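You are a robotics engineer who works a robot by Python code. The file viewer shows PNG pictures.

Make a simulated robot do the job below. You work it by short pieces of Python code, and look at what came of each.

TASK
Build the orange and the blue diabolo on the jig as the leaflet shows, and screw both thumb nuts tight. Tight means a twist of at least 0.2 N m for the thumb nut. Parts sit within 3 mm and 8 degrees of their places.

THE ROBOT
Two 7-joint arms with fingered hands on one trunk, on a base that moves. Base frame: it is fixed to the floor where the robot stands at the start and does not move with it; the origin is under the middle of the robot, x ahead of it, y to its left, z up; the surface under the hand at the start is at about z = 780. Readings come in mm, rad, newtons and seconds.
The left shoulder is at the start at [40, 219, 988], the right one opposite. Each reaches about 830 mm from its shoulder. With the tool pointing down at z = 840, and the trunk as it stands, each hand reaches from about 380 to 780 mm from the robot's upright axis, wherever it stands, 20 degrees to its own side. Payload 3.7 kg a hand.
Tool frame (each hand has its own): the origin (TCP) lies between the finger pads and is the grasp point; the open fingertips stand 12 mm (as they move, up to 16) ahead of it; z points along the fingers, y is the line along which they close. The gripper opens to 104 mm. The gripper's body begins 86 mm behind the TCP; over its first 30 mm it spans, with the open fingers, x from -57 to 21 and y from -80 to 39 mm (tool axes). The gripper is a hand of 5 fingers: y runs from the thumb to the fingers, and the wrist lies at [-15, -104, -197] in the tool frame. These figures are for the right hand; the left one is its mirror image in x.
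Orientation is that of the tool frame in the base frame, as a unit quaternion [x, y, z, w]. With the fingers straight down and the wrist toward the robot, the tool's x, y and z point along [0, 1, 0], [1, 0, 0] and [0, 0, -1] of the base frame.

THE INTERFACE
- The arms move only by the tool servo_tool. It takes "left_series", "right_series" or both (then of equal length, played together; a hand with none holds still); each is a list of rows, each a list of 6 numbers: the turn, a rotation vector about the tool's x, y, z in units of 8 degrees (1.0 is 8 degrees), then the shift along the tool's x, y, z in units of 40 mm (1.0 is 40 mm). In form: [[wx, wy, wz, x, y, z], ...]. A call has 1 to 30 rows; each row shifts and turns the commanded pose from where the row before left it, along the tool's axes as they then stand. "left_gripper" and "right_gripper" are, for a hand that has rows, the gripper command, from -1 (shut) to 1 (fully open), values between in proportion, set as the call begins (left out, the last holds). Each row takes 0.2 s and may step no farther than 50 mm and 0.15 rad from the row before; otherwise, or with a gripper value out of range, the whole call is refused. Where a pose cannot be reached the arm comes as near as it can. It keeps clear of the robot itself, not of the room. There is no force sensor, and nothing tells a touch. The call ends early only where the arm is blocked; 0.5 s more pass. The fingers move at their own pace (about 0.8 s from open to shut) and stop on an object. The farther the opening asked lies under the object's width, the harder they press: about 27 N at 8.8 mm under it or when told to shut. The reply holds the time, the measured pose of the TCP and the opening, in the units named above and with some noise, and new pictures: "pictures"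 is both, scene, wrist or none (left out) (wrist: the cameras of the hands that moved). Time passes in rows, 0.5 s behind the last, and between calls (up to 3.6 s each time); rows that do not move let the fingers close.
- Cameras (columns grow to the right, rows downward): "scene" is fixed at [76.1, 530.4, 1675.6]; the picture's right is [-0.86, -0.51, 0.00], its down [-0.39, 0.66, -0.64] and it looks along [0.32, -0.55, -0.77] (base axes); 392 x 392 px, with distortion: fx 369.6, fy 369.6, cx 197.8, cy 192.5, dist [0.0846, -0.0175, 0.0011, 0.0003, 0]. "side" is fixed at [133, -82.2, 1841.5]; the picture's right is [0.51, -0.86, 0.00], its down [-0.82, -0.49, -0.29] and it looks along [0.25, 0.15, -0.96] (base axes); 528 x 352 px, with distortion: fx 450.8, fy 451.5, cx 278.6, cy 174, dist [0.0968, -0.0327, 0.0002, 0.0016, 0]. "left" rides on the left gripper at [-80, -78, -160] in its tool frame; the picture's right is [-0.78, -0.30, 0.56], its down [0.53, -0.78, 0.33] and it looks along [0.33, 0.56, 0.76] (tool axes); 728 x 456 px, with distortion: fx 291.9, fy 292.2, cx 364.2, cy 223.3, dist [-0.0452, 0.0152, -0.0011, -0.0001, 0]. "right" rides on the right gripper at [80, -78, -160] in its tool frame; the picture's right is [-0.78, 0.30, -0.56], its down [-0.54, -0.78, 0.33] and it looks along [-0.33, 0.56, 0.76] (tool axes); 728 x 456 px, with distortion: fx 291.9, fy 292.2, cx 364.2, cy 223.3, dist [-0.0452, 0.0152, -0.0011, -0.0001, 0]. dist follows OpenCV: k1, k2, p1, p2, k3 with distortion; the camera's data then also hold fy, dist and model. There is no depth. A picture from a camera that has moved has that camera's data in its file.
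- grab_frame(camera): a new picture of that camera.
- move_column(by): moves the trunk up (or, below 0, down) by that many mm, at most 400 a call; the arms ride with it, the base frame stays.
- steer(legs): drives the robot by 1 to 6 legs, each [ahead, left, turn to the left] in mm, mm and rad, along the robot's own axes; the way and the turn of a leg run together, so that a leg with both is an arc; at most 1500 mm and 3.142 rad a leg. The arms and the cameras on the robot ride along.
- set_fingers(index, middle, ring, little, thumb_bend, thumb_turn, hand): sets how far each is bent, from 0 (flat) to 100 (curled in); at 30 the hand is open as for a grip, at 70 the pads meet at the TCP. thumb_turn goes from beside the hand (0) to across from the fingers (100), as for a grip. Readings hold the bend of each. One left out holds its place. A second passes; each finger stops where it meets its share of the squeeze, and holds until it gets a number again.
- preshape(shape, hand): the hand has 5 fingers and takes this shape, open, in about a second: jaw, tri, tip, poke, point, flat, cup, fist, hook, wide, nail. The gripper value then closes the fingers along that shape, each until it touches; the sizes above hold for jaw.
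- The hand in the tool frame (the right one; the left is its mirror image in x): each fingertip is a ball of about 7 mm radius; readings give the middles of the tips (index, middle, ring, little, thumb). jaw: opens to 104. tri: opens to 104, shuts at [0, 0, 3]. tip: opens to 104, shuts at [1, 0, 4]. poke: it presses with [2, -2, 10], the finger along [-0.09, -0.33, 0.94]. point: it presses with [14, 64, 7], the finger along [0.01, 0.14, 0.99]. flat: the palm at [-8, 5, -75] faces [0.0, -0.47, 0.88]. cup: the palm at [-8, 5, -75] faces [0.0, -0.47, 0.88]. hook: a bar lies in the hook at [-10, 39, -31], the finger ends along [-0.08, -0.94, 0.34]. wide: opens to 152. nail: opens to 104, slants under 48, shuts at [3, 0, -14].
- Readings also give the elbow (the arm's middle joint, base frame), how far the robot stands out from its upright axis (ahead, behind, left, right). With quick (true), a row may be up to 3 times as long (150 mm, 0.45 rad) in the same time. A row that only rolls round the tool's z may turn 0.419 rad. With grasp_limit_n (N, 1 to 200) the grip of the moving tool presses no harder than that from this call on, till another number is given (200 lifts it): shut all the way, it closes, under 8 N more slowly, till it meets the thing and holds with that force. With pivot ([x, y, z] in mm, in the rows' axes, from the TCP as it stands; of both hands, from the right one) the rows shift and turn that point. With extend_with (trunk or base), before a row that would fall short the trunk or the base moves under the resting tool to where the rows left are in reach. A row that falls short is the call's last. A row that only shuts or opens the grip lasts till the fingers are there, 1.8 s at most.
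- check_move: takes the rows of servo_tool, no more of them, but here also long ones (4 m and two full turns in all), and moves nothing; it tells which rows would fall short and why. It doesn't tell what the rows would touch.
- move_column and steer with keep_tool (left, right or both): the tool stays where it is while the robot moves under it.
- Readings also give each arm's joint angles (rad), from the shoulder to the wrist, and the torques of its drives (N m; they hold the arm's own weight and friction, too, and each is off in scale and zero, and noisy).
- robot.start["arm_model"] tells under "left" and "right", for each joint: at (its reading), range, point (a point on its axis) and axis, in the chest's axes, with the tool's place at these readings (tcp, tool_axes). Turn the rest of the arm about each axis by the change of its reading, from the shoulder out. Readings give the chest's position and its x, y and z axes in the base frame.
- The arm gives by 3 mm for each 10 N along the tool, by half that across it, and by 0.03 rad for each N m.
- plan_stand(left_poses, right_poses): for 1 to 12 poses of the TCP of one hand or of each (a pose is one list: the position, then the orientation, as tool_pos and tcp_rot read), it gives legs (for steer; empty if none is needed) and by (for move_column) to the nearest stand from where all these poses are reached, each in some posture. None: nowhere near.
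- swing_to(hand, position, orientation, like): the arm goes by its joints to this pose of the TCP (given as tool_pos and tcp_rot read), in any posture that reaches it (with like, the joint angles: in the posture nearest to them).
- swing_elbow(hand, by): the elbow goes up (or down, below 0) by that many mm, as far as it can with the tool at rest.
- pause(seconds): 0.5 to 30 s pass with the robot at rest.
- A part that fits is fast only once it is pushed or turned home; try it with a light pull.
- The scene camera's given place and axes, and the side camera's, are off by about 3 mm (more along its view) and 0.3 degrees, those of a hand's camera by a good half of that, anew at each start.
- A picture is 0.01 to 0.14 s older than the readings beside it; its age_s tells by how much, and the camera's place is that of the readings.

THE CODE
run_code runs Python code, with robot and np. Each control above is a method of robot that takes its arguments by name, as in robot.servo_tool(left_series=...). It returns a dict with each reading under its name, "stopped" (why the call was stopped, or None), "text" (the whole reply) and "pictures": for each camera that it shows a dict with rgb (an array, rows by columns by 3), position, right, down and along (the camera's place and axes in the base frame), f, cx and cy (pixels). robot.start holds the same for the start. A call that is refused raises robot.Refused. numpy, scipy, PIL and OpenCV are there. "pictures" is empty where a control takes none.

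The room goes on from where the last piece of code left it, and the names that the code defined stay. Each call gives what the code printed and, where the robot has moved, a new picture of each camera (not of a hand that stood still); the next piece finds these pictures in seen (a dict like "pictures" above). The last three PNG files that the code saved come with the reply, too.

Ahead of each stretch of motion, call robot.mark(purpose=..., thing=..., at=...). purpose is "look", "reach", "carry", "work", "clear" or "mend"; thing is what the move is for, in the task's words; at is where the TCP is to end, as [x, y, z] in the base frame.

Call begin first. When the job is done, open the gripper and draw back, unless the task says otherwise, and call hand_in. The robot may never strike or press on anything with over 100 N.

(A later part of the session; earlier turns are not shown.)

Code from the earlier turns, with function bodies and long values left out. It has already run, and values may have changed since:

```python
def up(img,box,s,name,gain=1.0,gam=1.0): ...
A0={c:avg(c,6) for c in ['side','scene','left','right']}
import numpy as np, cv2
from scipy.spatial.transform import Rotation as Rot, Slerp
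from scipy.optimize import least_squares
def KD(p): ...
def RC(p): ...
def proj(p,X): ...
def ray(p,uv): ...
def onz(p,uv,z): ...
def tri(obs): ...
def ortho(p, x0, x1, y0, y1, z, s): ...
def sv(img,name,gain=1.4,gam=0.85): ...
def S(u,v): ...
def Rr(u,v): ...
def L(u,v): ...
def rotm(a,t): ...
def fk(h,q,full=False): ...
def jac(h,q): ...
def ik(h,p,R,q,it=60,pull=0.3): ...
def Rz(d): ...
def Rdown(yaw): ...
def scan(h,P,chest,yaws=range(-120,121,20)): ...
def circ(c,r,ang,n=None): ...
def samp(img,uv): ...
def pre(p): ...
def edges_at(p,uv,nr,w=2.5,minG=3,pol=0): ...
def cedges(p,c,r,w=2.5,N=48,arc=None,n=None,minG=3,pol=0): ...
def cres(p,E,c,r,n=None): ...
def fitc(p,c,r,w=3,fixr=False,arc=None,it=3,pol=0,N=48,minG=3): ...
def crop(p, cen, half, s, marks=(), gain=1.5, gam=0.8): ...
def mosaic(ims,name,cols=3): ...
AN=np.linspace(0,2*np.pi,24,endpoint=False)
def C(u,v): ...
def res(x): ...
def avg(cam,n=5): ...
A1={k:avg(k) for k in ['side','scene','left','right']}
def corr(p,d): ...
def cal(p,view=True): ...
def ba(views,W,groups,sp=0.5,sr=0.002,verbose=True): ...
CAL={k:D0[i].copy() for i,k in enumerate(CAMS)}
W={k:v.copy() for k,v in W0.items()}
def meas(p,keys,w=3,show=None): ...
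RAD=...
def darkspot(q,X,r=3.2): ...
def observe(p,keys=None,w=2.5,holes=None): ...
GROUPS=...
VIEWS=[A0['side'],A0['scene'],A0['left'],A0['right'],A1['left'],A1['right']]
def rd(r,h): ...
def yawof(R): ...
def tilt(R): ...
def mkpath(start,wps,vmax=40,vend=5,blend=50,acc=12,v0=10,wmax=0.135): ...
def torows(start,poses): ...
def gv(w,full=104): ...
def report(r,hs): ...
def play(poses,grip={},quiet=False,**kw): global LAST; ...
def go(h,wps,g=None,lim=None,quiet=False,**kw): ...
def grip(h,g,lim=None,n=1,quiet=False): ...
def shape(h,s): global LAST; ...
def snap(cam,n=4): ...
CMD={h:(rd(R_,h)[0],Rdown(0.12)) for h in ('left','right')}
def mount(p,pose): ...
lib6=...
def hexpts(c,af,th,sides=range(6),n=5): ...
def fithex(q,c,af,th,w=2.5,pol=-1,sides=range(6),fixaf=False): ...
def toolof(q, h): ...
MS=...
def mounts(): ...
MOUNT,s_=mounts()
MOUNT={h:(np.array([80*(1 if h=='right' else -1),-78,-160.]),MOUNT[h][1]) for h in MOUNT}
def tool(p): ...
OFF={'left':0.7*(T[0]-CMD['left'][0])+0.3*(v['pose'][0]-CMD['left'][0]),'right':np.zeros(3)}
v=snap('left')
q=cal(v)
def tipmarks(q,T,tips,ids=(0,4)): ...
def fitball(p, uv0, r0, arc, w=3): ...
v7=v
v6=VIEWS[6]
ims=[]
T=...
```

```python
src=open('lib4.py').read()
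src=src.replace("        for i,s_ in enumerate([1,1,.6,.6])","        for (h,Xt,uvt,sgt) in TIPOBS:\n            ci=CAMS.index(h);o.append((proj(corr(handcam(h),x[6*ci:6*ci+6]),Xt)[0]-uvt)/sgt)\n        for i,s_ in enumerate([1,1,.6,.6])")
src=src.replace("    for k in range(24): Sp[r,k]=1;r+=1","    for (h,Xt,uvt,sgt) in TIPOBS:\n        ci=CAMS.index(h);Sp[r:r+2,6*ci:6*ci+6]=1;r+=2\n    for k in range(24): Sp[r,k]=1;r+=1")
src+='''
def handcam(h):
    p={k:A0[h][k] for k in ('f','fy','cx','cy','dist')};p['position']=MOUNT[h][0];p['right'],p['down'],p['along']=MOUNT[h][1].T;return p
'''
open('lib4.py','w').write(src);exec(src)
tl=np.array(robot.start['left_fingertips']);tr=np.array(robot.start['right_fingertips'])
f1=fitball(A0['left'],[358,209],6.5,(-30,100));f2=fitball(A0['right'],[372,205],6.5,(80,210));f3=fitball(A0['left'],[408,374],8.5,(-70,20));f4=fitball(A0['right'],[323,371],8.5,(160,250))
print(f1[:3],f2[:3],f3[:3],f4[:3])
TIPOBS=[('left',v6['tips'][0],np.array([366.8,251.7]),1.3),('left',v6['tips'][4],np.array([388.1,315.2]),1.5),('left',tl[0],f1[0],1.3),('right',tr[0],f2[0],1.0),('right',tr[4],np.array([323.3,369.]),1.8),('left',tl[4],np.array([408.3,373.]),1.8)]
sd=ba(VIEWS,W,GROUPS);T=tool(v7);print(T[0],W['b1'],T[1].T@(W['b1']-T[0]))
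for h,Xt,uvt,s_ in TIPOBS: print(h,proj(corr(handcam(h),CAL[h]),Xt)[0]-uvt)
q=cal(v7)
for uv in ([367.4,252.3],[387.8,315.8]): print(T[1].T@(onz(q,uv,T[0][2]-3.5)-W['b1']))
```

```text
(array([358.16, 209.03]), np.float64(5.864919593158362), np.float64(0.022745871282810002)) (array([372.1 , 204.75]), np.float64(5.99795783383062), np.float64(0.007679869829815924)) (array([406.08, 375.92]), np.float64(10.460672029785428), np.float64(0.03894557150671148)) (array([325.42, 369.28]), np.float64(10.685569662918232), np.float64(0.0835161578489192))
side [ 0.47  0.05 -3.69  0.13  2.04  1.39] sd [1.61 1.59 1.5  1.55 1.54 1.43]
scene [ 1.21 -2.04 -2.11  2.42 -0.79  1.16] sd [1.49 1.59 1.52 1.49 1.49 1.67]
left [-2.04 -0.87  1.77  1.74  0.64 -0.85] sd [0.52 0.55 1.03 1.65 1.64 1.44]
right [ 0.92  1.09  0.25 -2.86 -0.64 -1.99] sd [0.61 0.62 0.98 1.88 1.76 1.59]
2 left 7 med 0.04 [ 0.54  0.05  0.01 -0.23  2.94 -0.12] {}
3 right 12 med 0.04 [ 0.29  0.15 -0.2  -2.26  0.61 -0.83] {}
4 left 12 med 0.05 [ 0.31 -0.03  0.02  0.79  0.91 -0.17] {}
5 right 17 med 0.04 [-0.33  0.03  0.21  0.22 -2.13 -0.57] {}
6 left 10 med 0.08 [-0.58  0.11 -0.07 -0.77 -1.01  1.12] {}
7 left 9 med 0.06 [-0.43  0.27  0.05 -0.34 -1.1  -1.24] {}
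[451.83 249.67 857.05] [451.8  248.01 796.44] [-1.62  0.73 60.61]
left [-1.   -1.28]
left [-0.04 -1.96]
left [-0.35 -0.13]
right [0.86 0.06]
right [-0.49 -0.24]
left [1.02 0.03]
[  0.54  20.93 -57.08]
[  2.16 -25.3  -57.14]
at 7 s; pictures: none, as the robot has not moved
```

```python
def nudge(h,d,n=1): 
    p,R=CMD[h];return [(p+np.array(d,float)*(i+1)/n,R) for i in range(n)]
d=CMD['left'][1]@np.array([-1.3,0.9,0])
play({'left':nudge('left',d)+nudge('left',d)*4},{'left':-1},grasp_limit_n=7)
def locate(p,w=3,keys=None,verbose=False,extra={},holes=None):
    # refine this view's own pose against the known parts, world held fixed
    for it in range(2):
        observe(p,keys,w if it==0 else 1.6,holes);p['obs'].update(extra)
        if not p['obs']: p['dv']=np.zeros(6);return
        X=np.array([W[k] for k in p['obs']]);O=np.array(list(p['obs'].values()))
        lite={k:p[k] for k in ('position','right','down','along','f','fy','cx','cy','dist')}
        f=lambda dv:np.r_[((proj(corr(lite,CAL[p['cam']]+dv),X)-O[:,:2])/O[:,2:]).ravel(),dv/np.array([.5]*3+[.002]*3)]
        o=least_squares(f,p.get('dv',np.zeros(6)),loss='soft_l1',f_scale=1.5,x_scale=[1]*3+[.003]*3);p['dv']=o.x
    e=np.linalg.norm(proj(cal(p),X)-O[:,:2],axis=1)
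    if verbose: print('locate',p['cam'],p['dv']*[1,1,1,1e3,1e3,1e3],{k:float(round(a,2)) for k,a in zip(p['obs'],e)})
v=snap('left');locate(v,verbose=True);q=cal(v);T=tool(v);print(T[0],tilt(T[1]))
print(fithex(q,W['b1'],14.4,0),W['b1'])
mosaic([crop(q,(380,285),70,7,tipmarks(q,T,v['tips'])+[proj(q,[W['b1']+[0,0,z] for z in range(0,91,10)])])],'a.png')
```

```text
left pos [453.5 248.6 857.5] yaw -30.4 tilt [ 0.16 -0.04] err [1.47 0.01 1.37] w 0.0 q [ 1.24  0.74 -0.82  1.49  1.22 -1.4   0.04]
   tips [[-2.1, 3.3, 4.8], [8.9, -3.7, -49.3], [24.8, -5.8, -56.6], [35.6, -8.0, -64.3], [0.0, -12.2, 4.0]] bend [69.0, 94.0, 96.0, 97.0, 69.0, 100.0]
locate left [ 0.07  0.22 -0.44 -0.54  0.86 -0.17] {'w1': 0.01, 'cd1': 0.17, 'cd2': 0.05, 'nut1': 0.12, 'nut2': 0.14}
[452.15 247.66 857.09] [ 0.09 -0.02]
(array([450.99, 248.15, 796.44]), np.float64(14.481176308138371), np.float64(-3.469975207734344), np.float64(0.09900358898894468), np.int64(26)) [451.8  248.01 796.44]
at 8 s; pictures: scene, left, side, a.png
```

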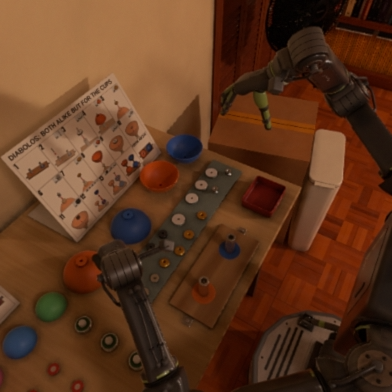

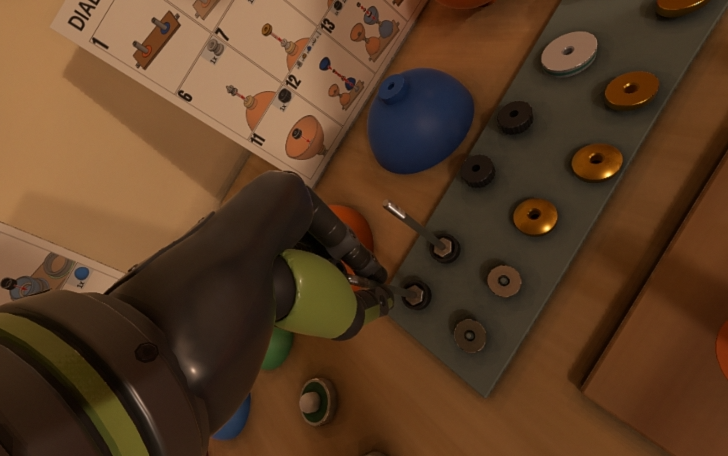

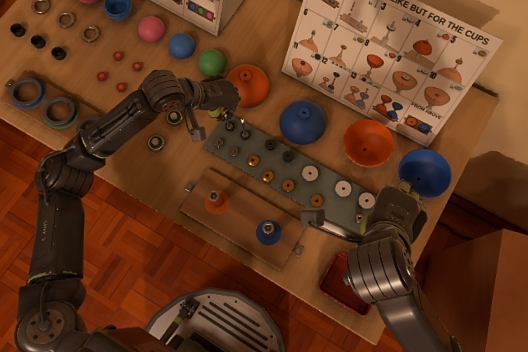

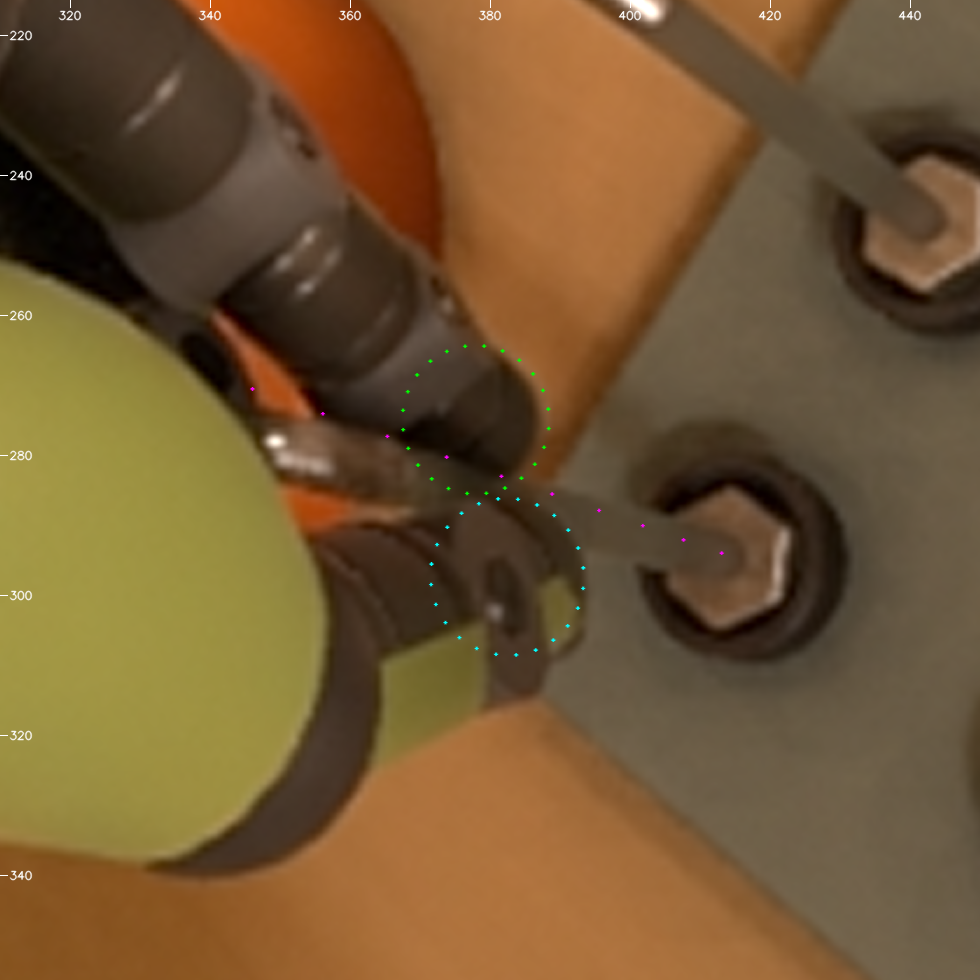

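```python
robot.mark(purpose='carry',thing='axle bolt to the orange post',at=[275,169,925])
p0,Rl=CMD['left']
p1=p0+Rl@np.array([-0.6,4.0,0])
ps=[(p1,Rl),(p1,Rl),(p1+[0,0,4],Rl),(p1+[0,0,11],Rl)]
tgt=np.r_[W['postO'][:2],942]+Rl@np.array([0,4.5,0])
ps+=mkpath(ps[-1],[(p1+[0,0,85],-30,60),(tgt,-30)],vmax=32)
play({'left':ps})
v=snap('left');locate(v,verbose=True);q=cal(v);T=tool(v);print(T[0],tilt(T[1]))
mosaic([crop(q,(390,290),70,7,tipmarks(q,T,v['tips'])+[proj(q,[T[0]+T[1]@[0,-4.5,z] for z in range(-29,62,10)])])],'a.png')
```

```text
left pos [274.8 167.2 942. ] yaw -30.4 tilt [0.26 0.01] err [-1.1  -0.64  0.  ] w 0.0 q [ 1.35  0.81 -0.74  2.16  1.37 -1.73  0.66]
   tips [[-2.3, 4.1, 3.9], [8.7, -2.9, -55.9], [24.9, -6.3, -62.3], [36.2, -6.3, -69.4], [0.0, -11.5, 3.2]] bend [68.0, 99.0, 100.0, 100.0, 68.0, 100.0]
locate left [-0.02 -0.43 -0.3  -0.03 -0.97 -1.8 ] {'w1': 0.04, 'cf1': 0.09, 'cf2': 0.13, 'sp1': 0.19, 'postB': 0.05, 'ringO': 0.15, 'ringB': 0.1, 'blueDome': 0.3, 'cd1': 0.45, 'nut1': 0.13, 'nut2': 0.05}
[274.76 167.87 942.28] [ 0.17 -0.02]
at 12 s; pictures: scene, left, side, a.png
```

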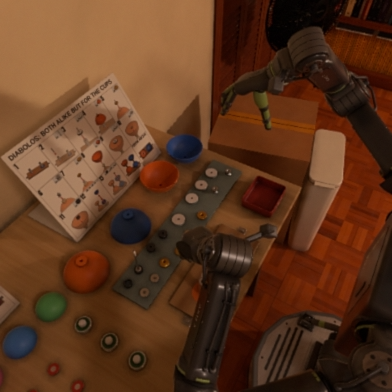

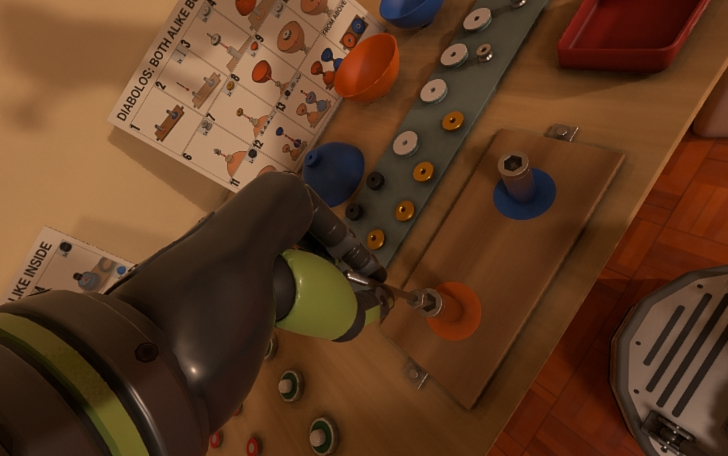

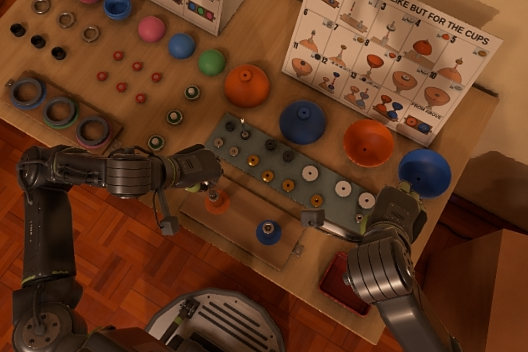

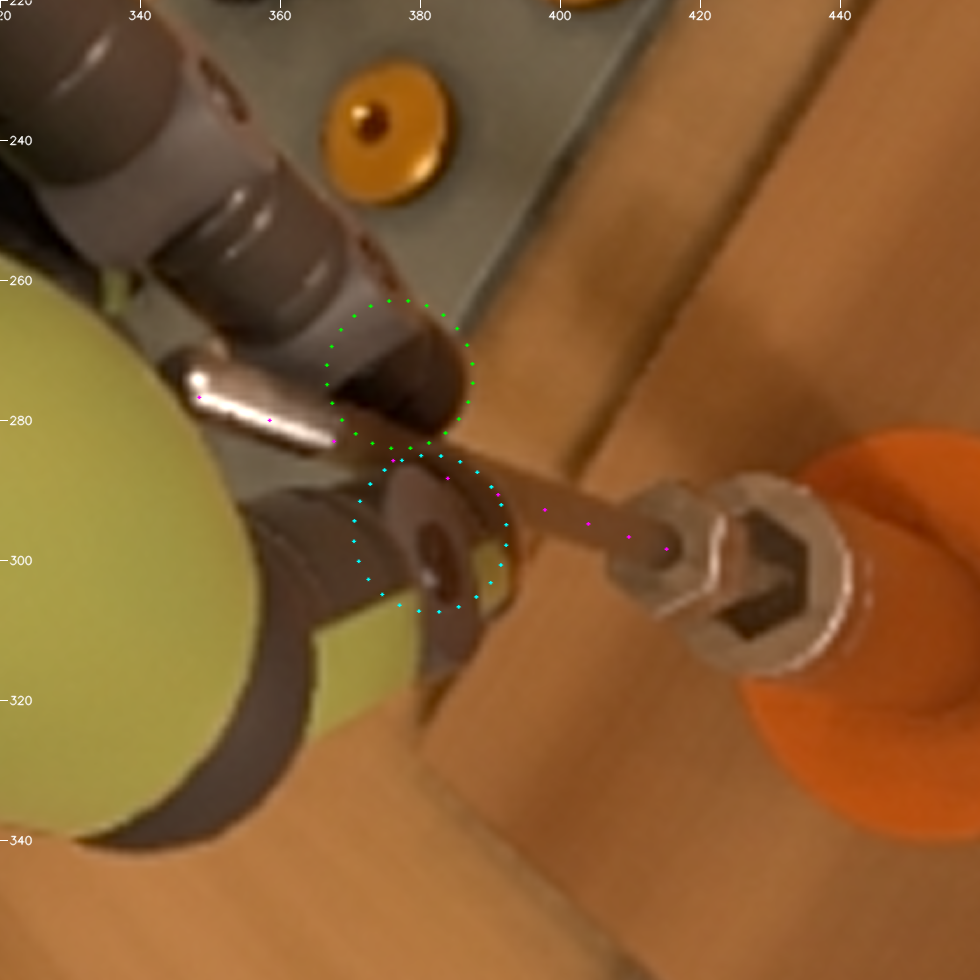

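```python
vL=v
robot.mark(purpose='reach',thing='white disc for the orange diabolo',at=[447,14,790])
shape('right','nail')
go('right',[(np.r_[W['w1'][:2],845],40)],g=gv(50))
v=snap('right');locate(v,verbose=True);VIEWS+= [vL,v];sd=ba(VIEWS,W,GROUPS);q=cal(v);T=tool(v);print(T[0],tilt(T[1]),W['w1'])
mosaic([crop(q,(345,280),80,6,tipmarks(q,T,v['tips']))],'a.png')
```

```text
right pos [ 339.9 -148.1 1099.1] yaw -0.2 tilt [-0.16 -0.16] err [ 1.1 -0.9 -1.2] w 97.8 q [ 1.91  0.58 -0.98  1.61 -1.83  1.98 -2.24]
   tips [[0.6, 58.4, 2.1], [-8.8, -3.2, -42.5], [-25.0, -7.2, -52.8], [-35.7, -9.3, -57.2], [-0.6, -59.5, 1.9]] bend [31.0, 90.0, 93.0, 93.0, 30.0, 97.0]
right pos [446.5   9.2 844.5] yaw 39.8 tilt [ 0.06 -0.15] err [-0.08 -4.54 -0.5 ] w 49.8 q [ 1.53  0.37 -1.32  1.39 -1.85  1.18 -2.82]
   tips [[1.6, 32.5, -11.8], [-8.5, -4.0, -47.4], [-25.2, -6.4, -55.2], [-37.0, -8.4, -61.1], [-0.2, -32.4, -13.4]] bend [58.0, 93.0, 95.0, 96.0, 38.0, 100.0]
locate right [-0.37  0.83 -0.45 -1.81 -1.53  1.05] {'w1': 0.06, 'cf2': 0.03, 'cd1': 0.13, 'cd2': 0.17, 'nut1': 0.18, 'nut2': 0.09}
side [ 0.42  0.24 -3.31  0.74  1.87  1.55] sd [1.58 1.55 1.3  1.49 1.49 1.31]
scene [ 1.34 -1.98 -2.14  2.44 -1.22  1.74] sd [1.47 1.51 1.32 1.43 1.44 1.58]
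left [-2.16 -0.83  1.57  2.17 -0.2  -1.07] sd [0.47 0.51 0.9  1.53 1.37 1.31]
right [ 0.52  1.37 -0.01 -2.32 -0.26 -1.08] sd [0.56 0.56 0.94 1.7  1.62 1.43]
4 left 12 med 0.04 [ 0.28 -0.01  0.06  0.93  0.91  0.14] {}
5 right 17 med 0.05 [-0.48 -0.1   0.36  0.66 -1.91 -0.54] {}
6 left 10 med 0.08 [-0.66  0.2  -0.03 -0.8  -1.12  1.64] {}
7 left 9 med 0.06 [-0.47  0.36  0.07 -0.19 -1.68 -0.72] {}
8 left 11 med 0.07 [-0.14 -0.22 -0.09 -0.11 -0.91 -1.62] {}
9 right 6 med 0.08 [-0.15  0.4  -0.16 -0.9  -0.49  0.39] {}
[446.73  10.61 845.38] [ 0.   -0.29] [446.77  14.16 796.58]
at 16 s; pictures: scene, right, side, a.png
```

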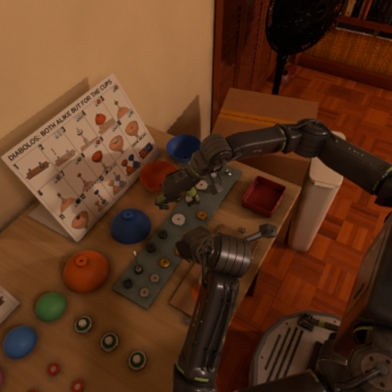

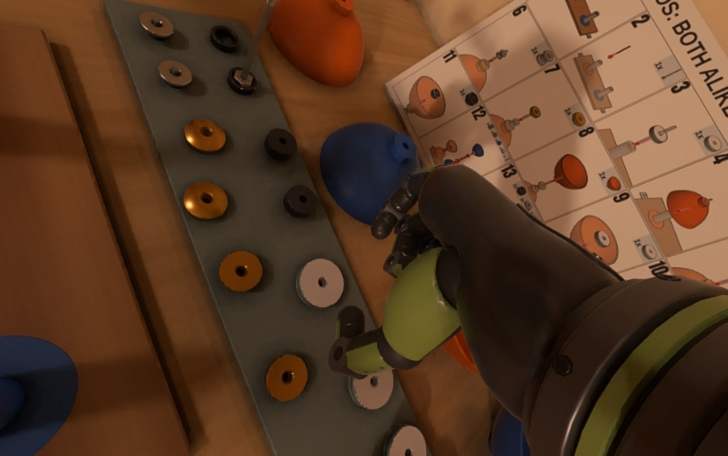

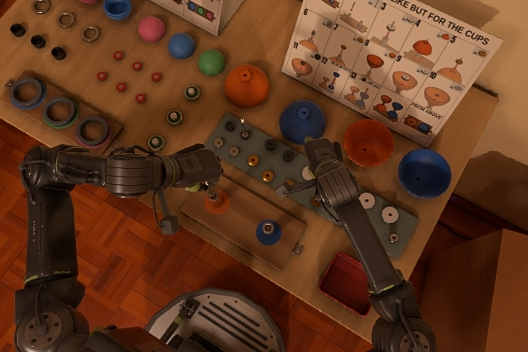

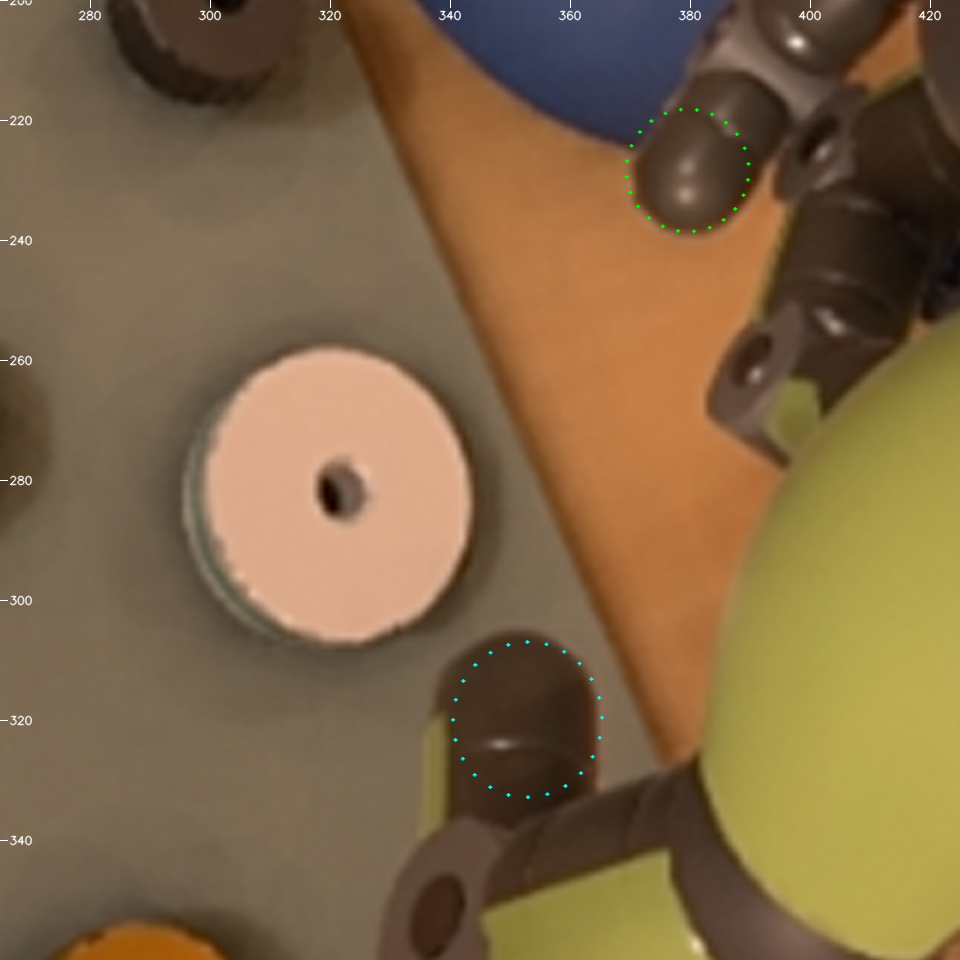

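```python
def hc(h): return corr(handcam(h),CAL[h])
def onx(h,uv,x):
    p=hc(h);d=ray(p,uv)[0];return p['position']+d*(x-p['position'][0])/d[0]
for x in (5,8,10): print(x,onx('right',[338,352],x))
for uv in ([335.5,320],[335.5,338],[327,358],[338,316],[351,305],[351.5,318.5],[379.5,229.5],[371,228]): print(uv,onx('right',uv,0),onx('right',uv,2))
mosaic([crop(q,(370,290),100,5,[],2.2,0.7),crop(cal(snap('scene')),(180,200),40,10,[],2.2,.7)],'a.png')
```

```text
5 [  5.   -52.39 -18.85]
8 [  8.   -53.47 -24.57]
10 [ 10.   -54.19 -28.39]
[335.5, 320] [  0.   -31.01   7.65] [  2.   -32.22   3.41]
[335.5, 338] [  0.   -42.63  -0.74] [  2.   -43.55  -4.77]
[327, 358] [  0.   -54.06   0.98] [  2.   -54.69  -3.1 ]
[338, 316] [  0.   -28.5    6.22] [  2.   -29.78   2.01]
[351, 305] [  0.   -22.58  -5.67] [  2.   -24.01  -9.58]
[351.5, 318.5] [  0.   -31.64 -11.77] [  2.   -32.84 -15.52]
[379.5, 229.5] [ 0.   33.53 -9.31] [  2.    30.68 -13.13]
[371, 228] [ 0.   40.39  4.38] [ 2.   37.37  0.22]
at 16 s; pictures: a.png
```

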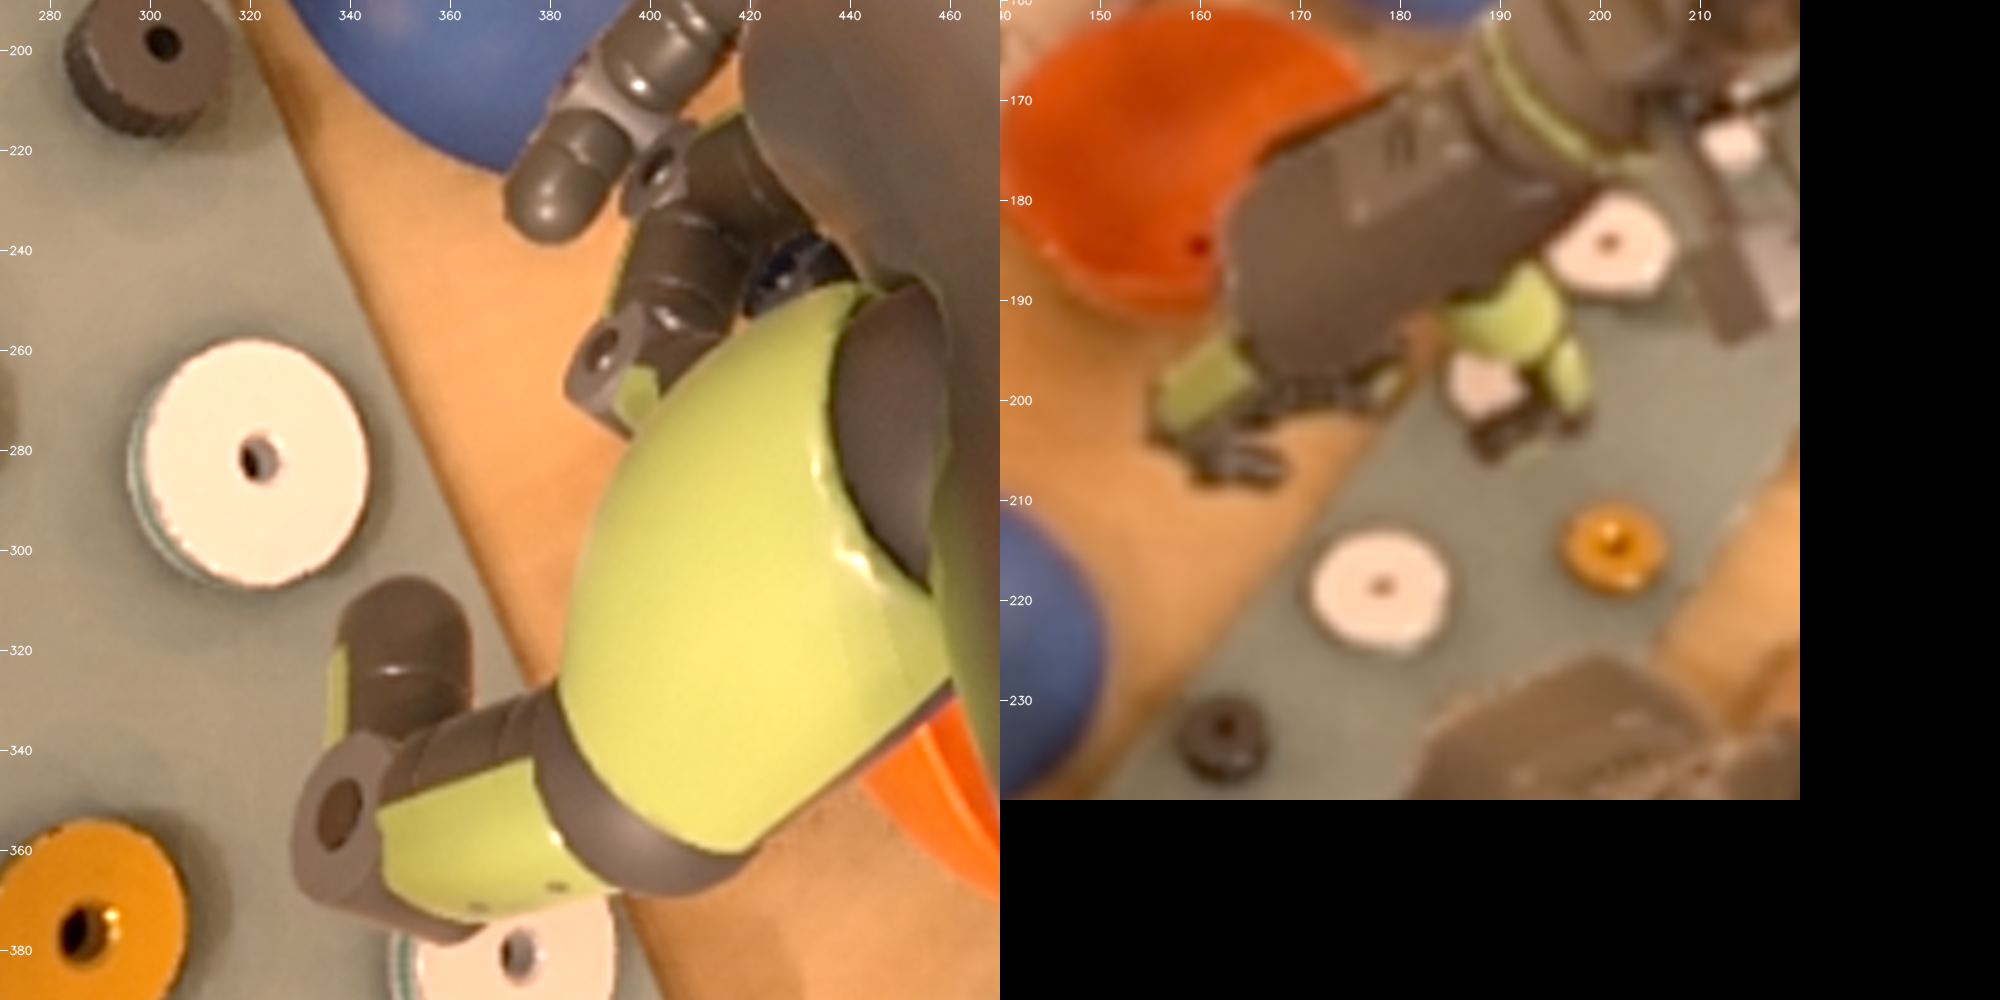

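```python
def best(p,wr=0.25):
    T=tool(p);return (1-wr)*T[0]+wr*p['pose'][0],T[1]
def resync(h,p,gain=1.0,rg=0.4):
    T=tool(p);c=CMD[h]
    CMD[h]=(c[0]+gain*(T[0]-c[0]),Rot.from_rotvec(rg*Rot.from_matrix(T[1]@c[1].T).as_rotvec()).as_matrix()@c[1])
resync('right',v,0.7,0.6);resync('left',vL,1.0,0.7)
tg=np.r_[W['w1'][:2],785.0]-Rdown(40)@[1.2,0.5,0]
go('right',[(tg+[0,0,22],40,15),(tg,40)],vmax=20,vend=3)
v=snap('right');locate(v,verbose=True);q=cal(v);T=tool(v);print(T[0],tilt(T[1]),T[1].T@(W['w1']-T[0]))
mosaic([crop(q,(365,275),70,6,tipmarks(q,T,v['tips']),2)],'a.png')
```

```text
right pos [446.6  14.9 784.5] yaw 39.8 tilt [-0.05 -0.1 ] err [-0.55  1.98 -0.5 ] w 49.8 q [ 1.43  0.37 -1.37  1.4  -1.93  1.08 -2.8 ]
   tips [[1.6, 32.5, -11.8], [-8.5, -4.0, -47.4], [-25.2, -6.4, -55.2], [-37.0, -8.4, -61.1], [-0.2, -32.4, -13.4]] bend [58.0, 93.0, 95.0, 96.0, 38.0, 100.0]
locate right [1.14 0.93 0.74 0.83 1.7  2.04] {'w1': 0.25, 'w2': 0.15, 'cd2': 0.2, 'nut1': 0.17, 'nut2': 0.13}
[447.37  14.29 784.82] [ 0.06 -0.14] [  0.26  -0.55 -11.77]
at 18 s; pictures: scene, right, side, a.png
```

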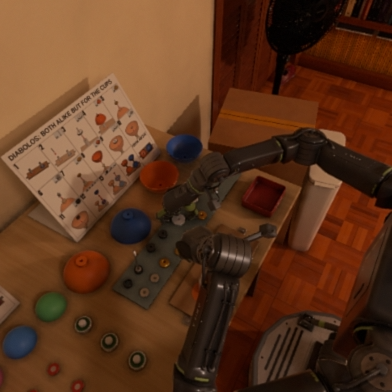

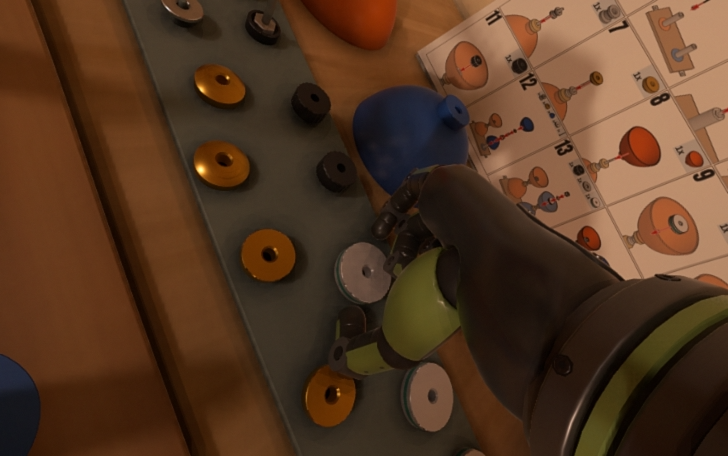

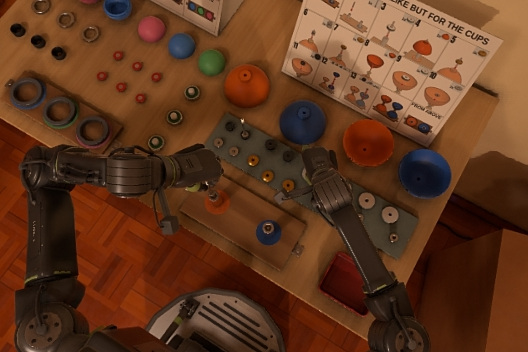

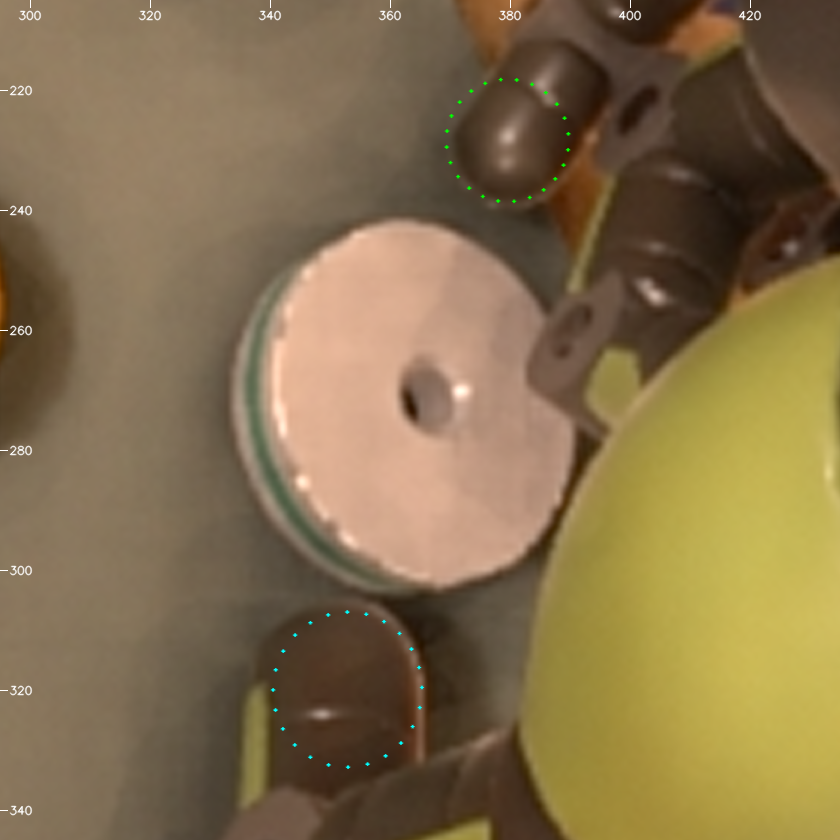

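```python
d=CMD['right'][1]@np.array([-0.7,-0.7,2.0])
play({'right':nudge('right',d)})
grip('right',-1,5)
v=snap('right');locate(v,verbose=True);q=cal(v);T=tool(v);print(T[0],tilt(T[1]),T[1].T@(W['w1']-T[0]))
mosaic([crop(q,(365,275),70,6,tipmarks(q,T,v['tips'])+[proj(q,circ(W['w1'],19,AN))],2)],'a.png')
```

```text
right pos [447.2  13.7 785.9] yaw 39.8 tilt [ 0.01 -0.26] err [0.13 1.76 2.9 ] w 49.8 q [ 1.43  0.38 -1.37  1.4  -1.93  1.08 -2.8 ]
   tips [[1.6, 32.5, -11.8], [-8.5, -4.0, -47.4], [-25.2, -6.4, -55.2], [-37.0, -8.4, -61.1], [0.3, -33.0, -12.1]] bend [58.0, 93.0, 95.0, 96.0, 38.0, 100.0]
right pos [447.2  13.6 785.4] yaw 39.8 tilt [ 0.06 -0.15] err [0.13 1.66 2.4 ] w 32.2 q [ 1.43  0.38 -1.37  1.4  -1.93  1.08 -2.8 ]
   tips [[2.0, 23.1, -14.6], [-8.6, -4.2, -53.3], [-24.5, -6.7, -60.3], [-35.8, -7.8, -65.8], [1.3, -25.6, -15.3]] bend [70.0, 96.0, 98.0, 100.0, 50.0, 100.0]
locate right [0.25 0.69 0.71 0.24 0.89 1.87] {'w2': 0.04, 'cd2': 0.21, 'nut1': 0.18, 'nut2': 0.22}
[446.95  13.21 783.49] [ 0.09 -0.15] [  0.81   0.46 -13.1 ]
at 20 s; pictures: scene, right, side, a.png
```

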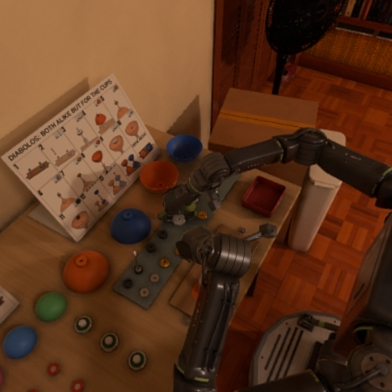

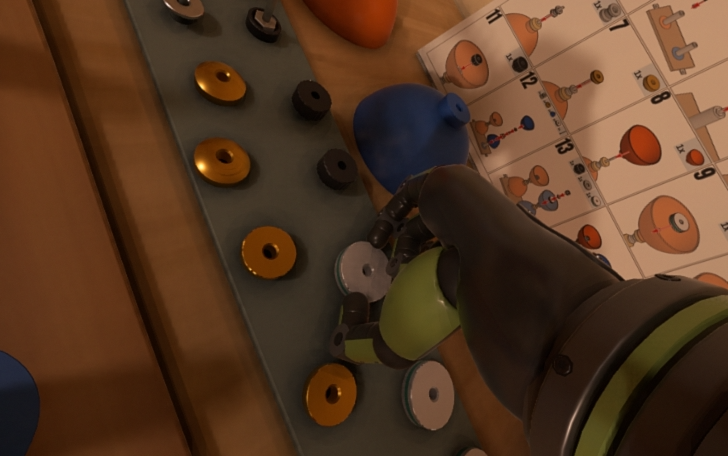

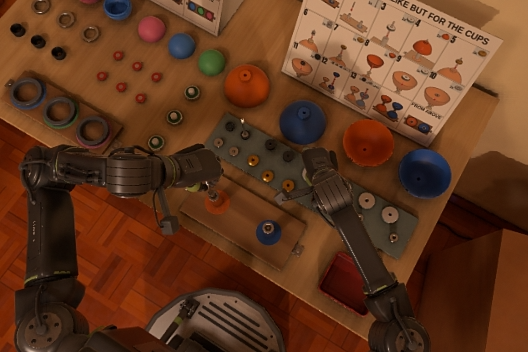

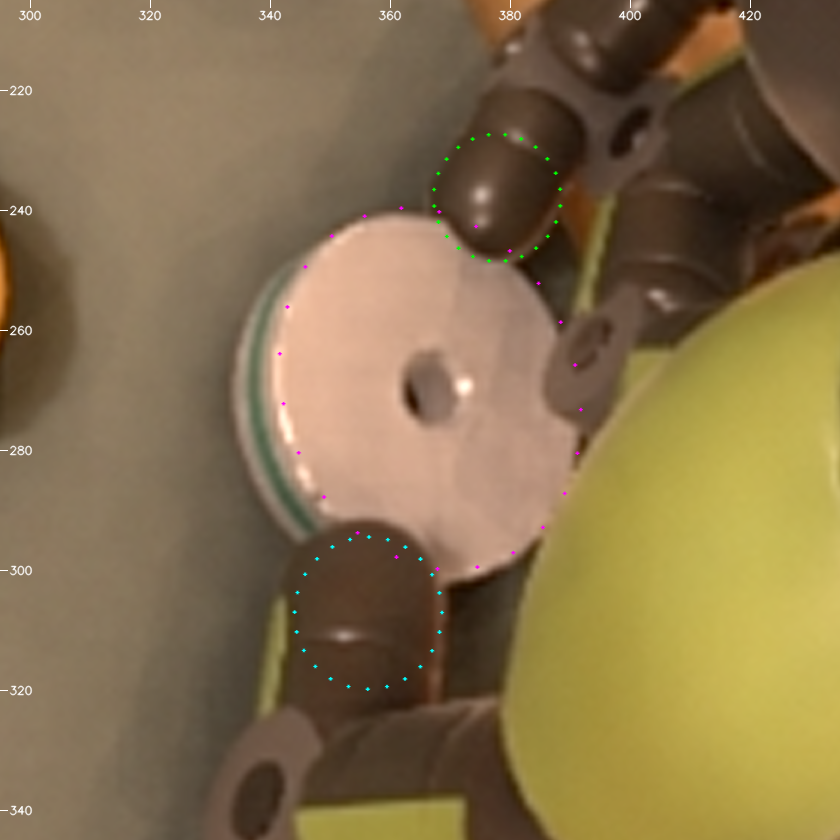

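```python
vg=v
robot.mark(purpose='carry',thing='white disc toward the orange post',at=[340,30,930])
play({'right':nudge('right',[0,0,32],4)})
v=snap('right');keys=[k for k in RAD if k!='w1'];locate(v,keys=keys,verbose=True);q=cal(v);T=tool(v);print(T[0],tilt(T[1]))
Tg=tool(vg);ct=Tg[1].T@(W['w1']-Tg[0])
mosaic([crop(q,(365,275),70,6,tipmarks(q,T,v['tips'])+[proj(q,circ(T[0]+T[1]@ct,19,AN))],2)],'a.png')
```

```text
right pos [447.4  11.  814.9] yaw 39.8 tilt [-0.26  0.25] err [ 0.33 -0.94 -0.1 ] w 31.3 q [ 1.48  0.38 -1.35  1.39 -1.89  1.12 -2.81]
   tips [[1.8, 22.3, -13.3], [-8.8, -3.4, -56.6], [-25.5, -5.7, -64.3], [-37.6, -5.8, -69.2], [1.3, -25.6, -15.3]] bend [70.0, 99.0, 100.0, 100.0, 50.0, 100.0]
locate right [ 1.29  0.48 -0.02  0.58  1.69  1.46] {'w2': 0.35, 'cf1': 0.1, 'cf2': 1.18, 'blueDome': 0.06, 'cd1': 0.27, 'cd2': 0.1, 'nut1': 0.26, 'nut2': 0.14}
[447.89  11.64 814.52] [-0.16  0.24]
at 21 s; pictures: scene, right, side, a.png
```

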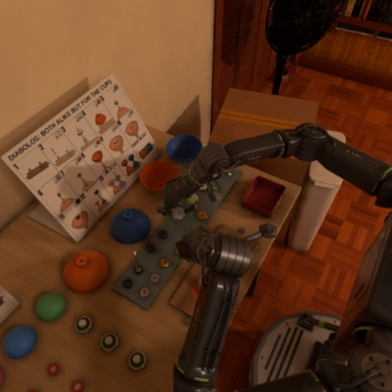

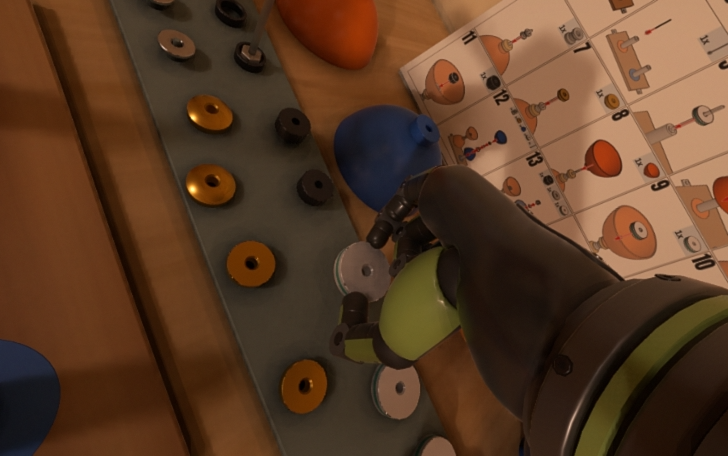

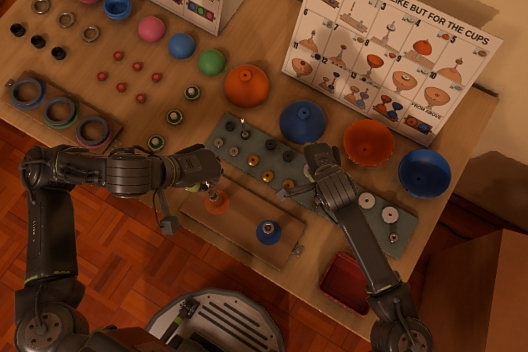

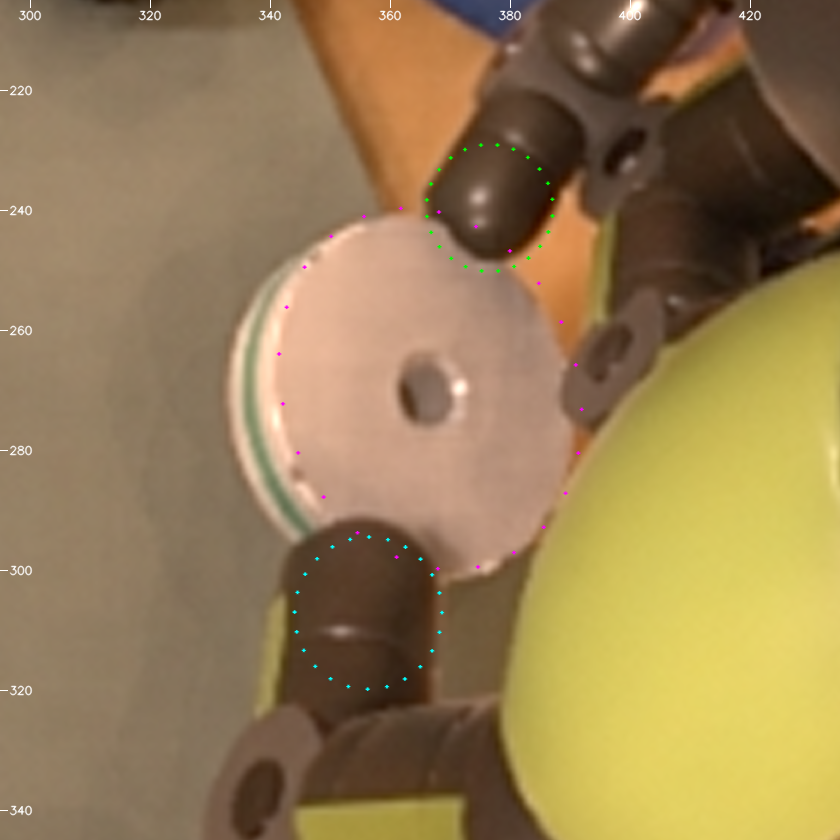

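```python
vr_lift=v;HELD={'right':ct}
del RAD['w1']
go('right',[([440,12,900],44,40),([352,22,935],50)],vmax=30)
vR=snap('right');vL=snap('left')
locate(vR,verbose=True);locate(vL,verbose=True)
qR,qL=cal(vR),cal(vL)
TL=tool(vL);print(TL[0],tilt(TL[1]))
hd=TL[0]+TL[1]@[0,-4.5,61]
mosaic([crop(qR,proj(qR,hd+[0,0,15])[0],60,7,[proj(qR,[hd+[0,0,z] for z in range(0,91,10)]),proj(qR,circ(W['postO'],12.5,AN))],2),crop(qL,(395,290),60,7,[proj(qL,[hd+[0,0,z] for z in range(0,91,10)]),proj(qL,circ(W['postO'],12.5,AN))],2)],'a.png')
```

```text
right pos [351.3  21.9 937.5] yaw 50.0 tilt [-0.19 -0.18] err [-0.7 -0.1  2.5] w 31.3 q [ 1.67  0.44 -1.22  1.66 -1.67  1.35 -2.77]
   tips [[1.8, 22.3, -13.3], [-8.8, -3.4, -56.6], [-25.5, -5.7, -64.3], [-37.6, -5.8, -69.2], [1.3, -25.6, -15.3]] bend [70.0, 99.0, 100.0, 100.0, 50.0, 100.0]
locate right [-0.22  1.2  -0.16  2.05  0.78  1.74] {'w3': 0.09, 'cf1': 0.09, 'sw2': 0.1, 'sp1': 0.19, 'postB': 0.01, 'ringO': 0.13, 'ringB': 0.06, 'orDome': 0.25, 'cd1': 0.25, 'cd2': 0.34, 'nut1': 0.16, 'nut2': 0.22}
locate left [-0.21  0.11 -0.74 -0.69 -2.71  3.1 ] {'cf1': 0.08, 'cf2': 0.43, 'sp1': 0.2, 'postB': 0.11, 'ringO': 0.11, 'ringB': 0.11, 'blueDome': 0.1, 'cd1': 0.41, 'nut1': 0.06, 'nut2': 0.11, 'orUp': 4.34}
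[275.33 168.07 942.68] [0.12 0.04]
at 23 s; pictures: scene, right, side, a.png
```

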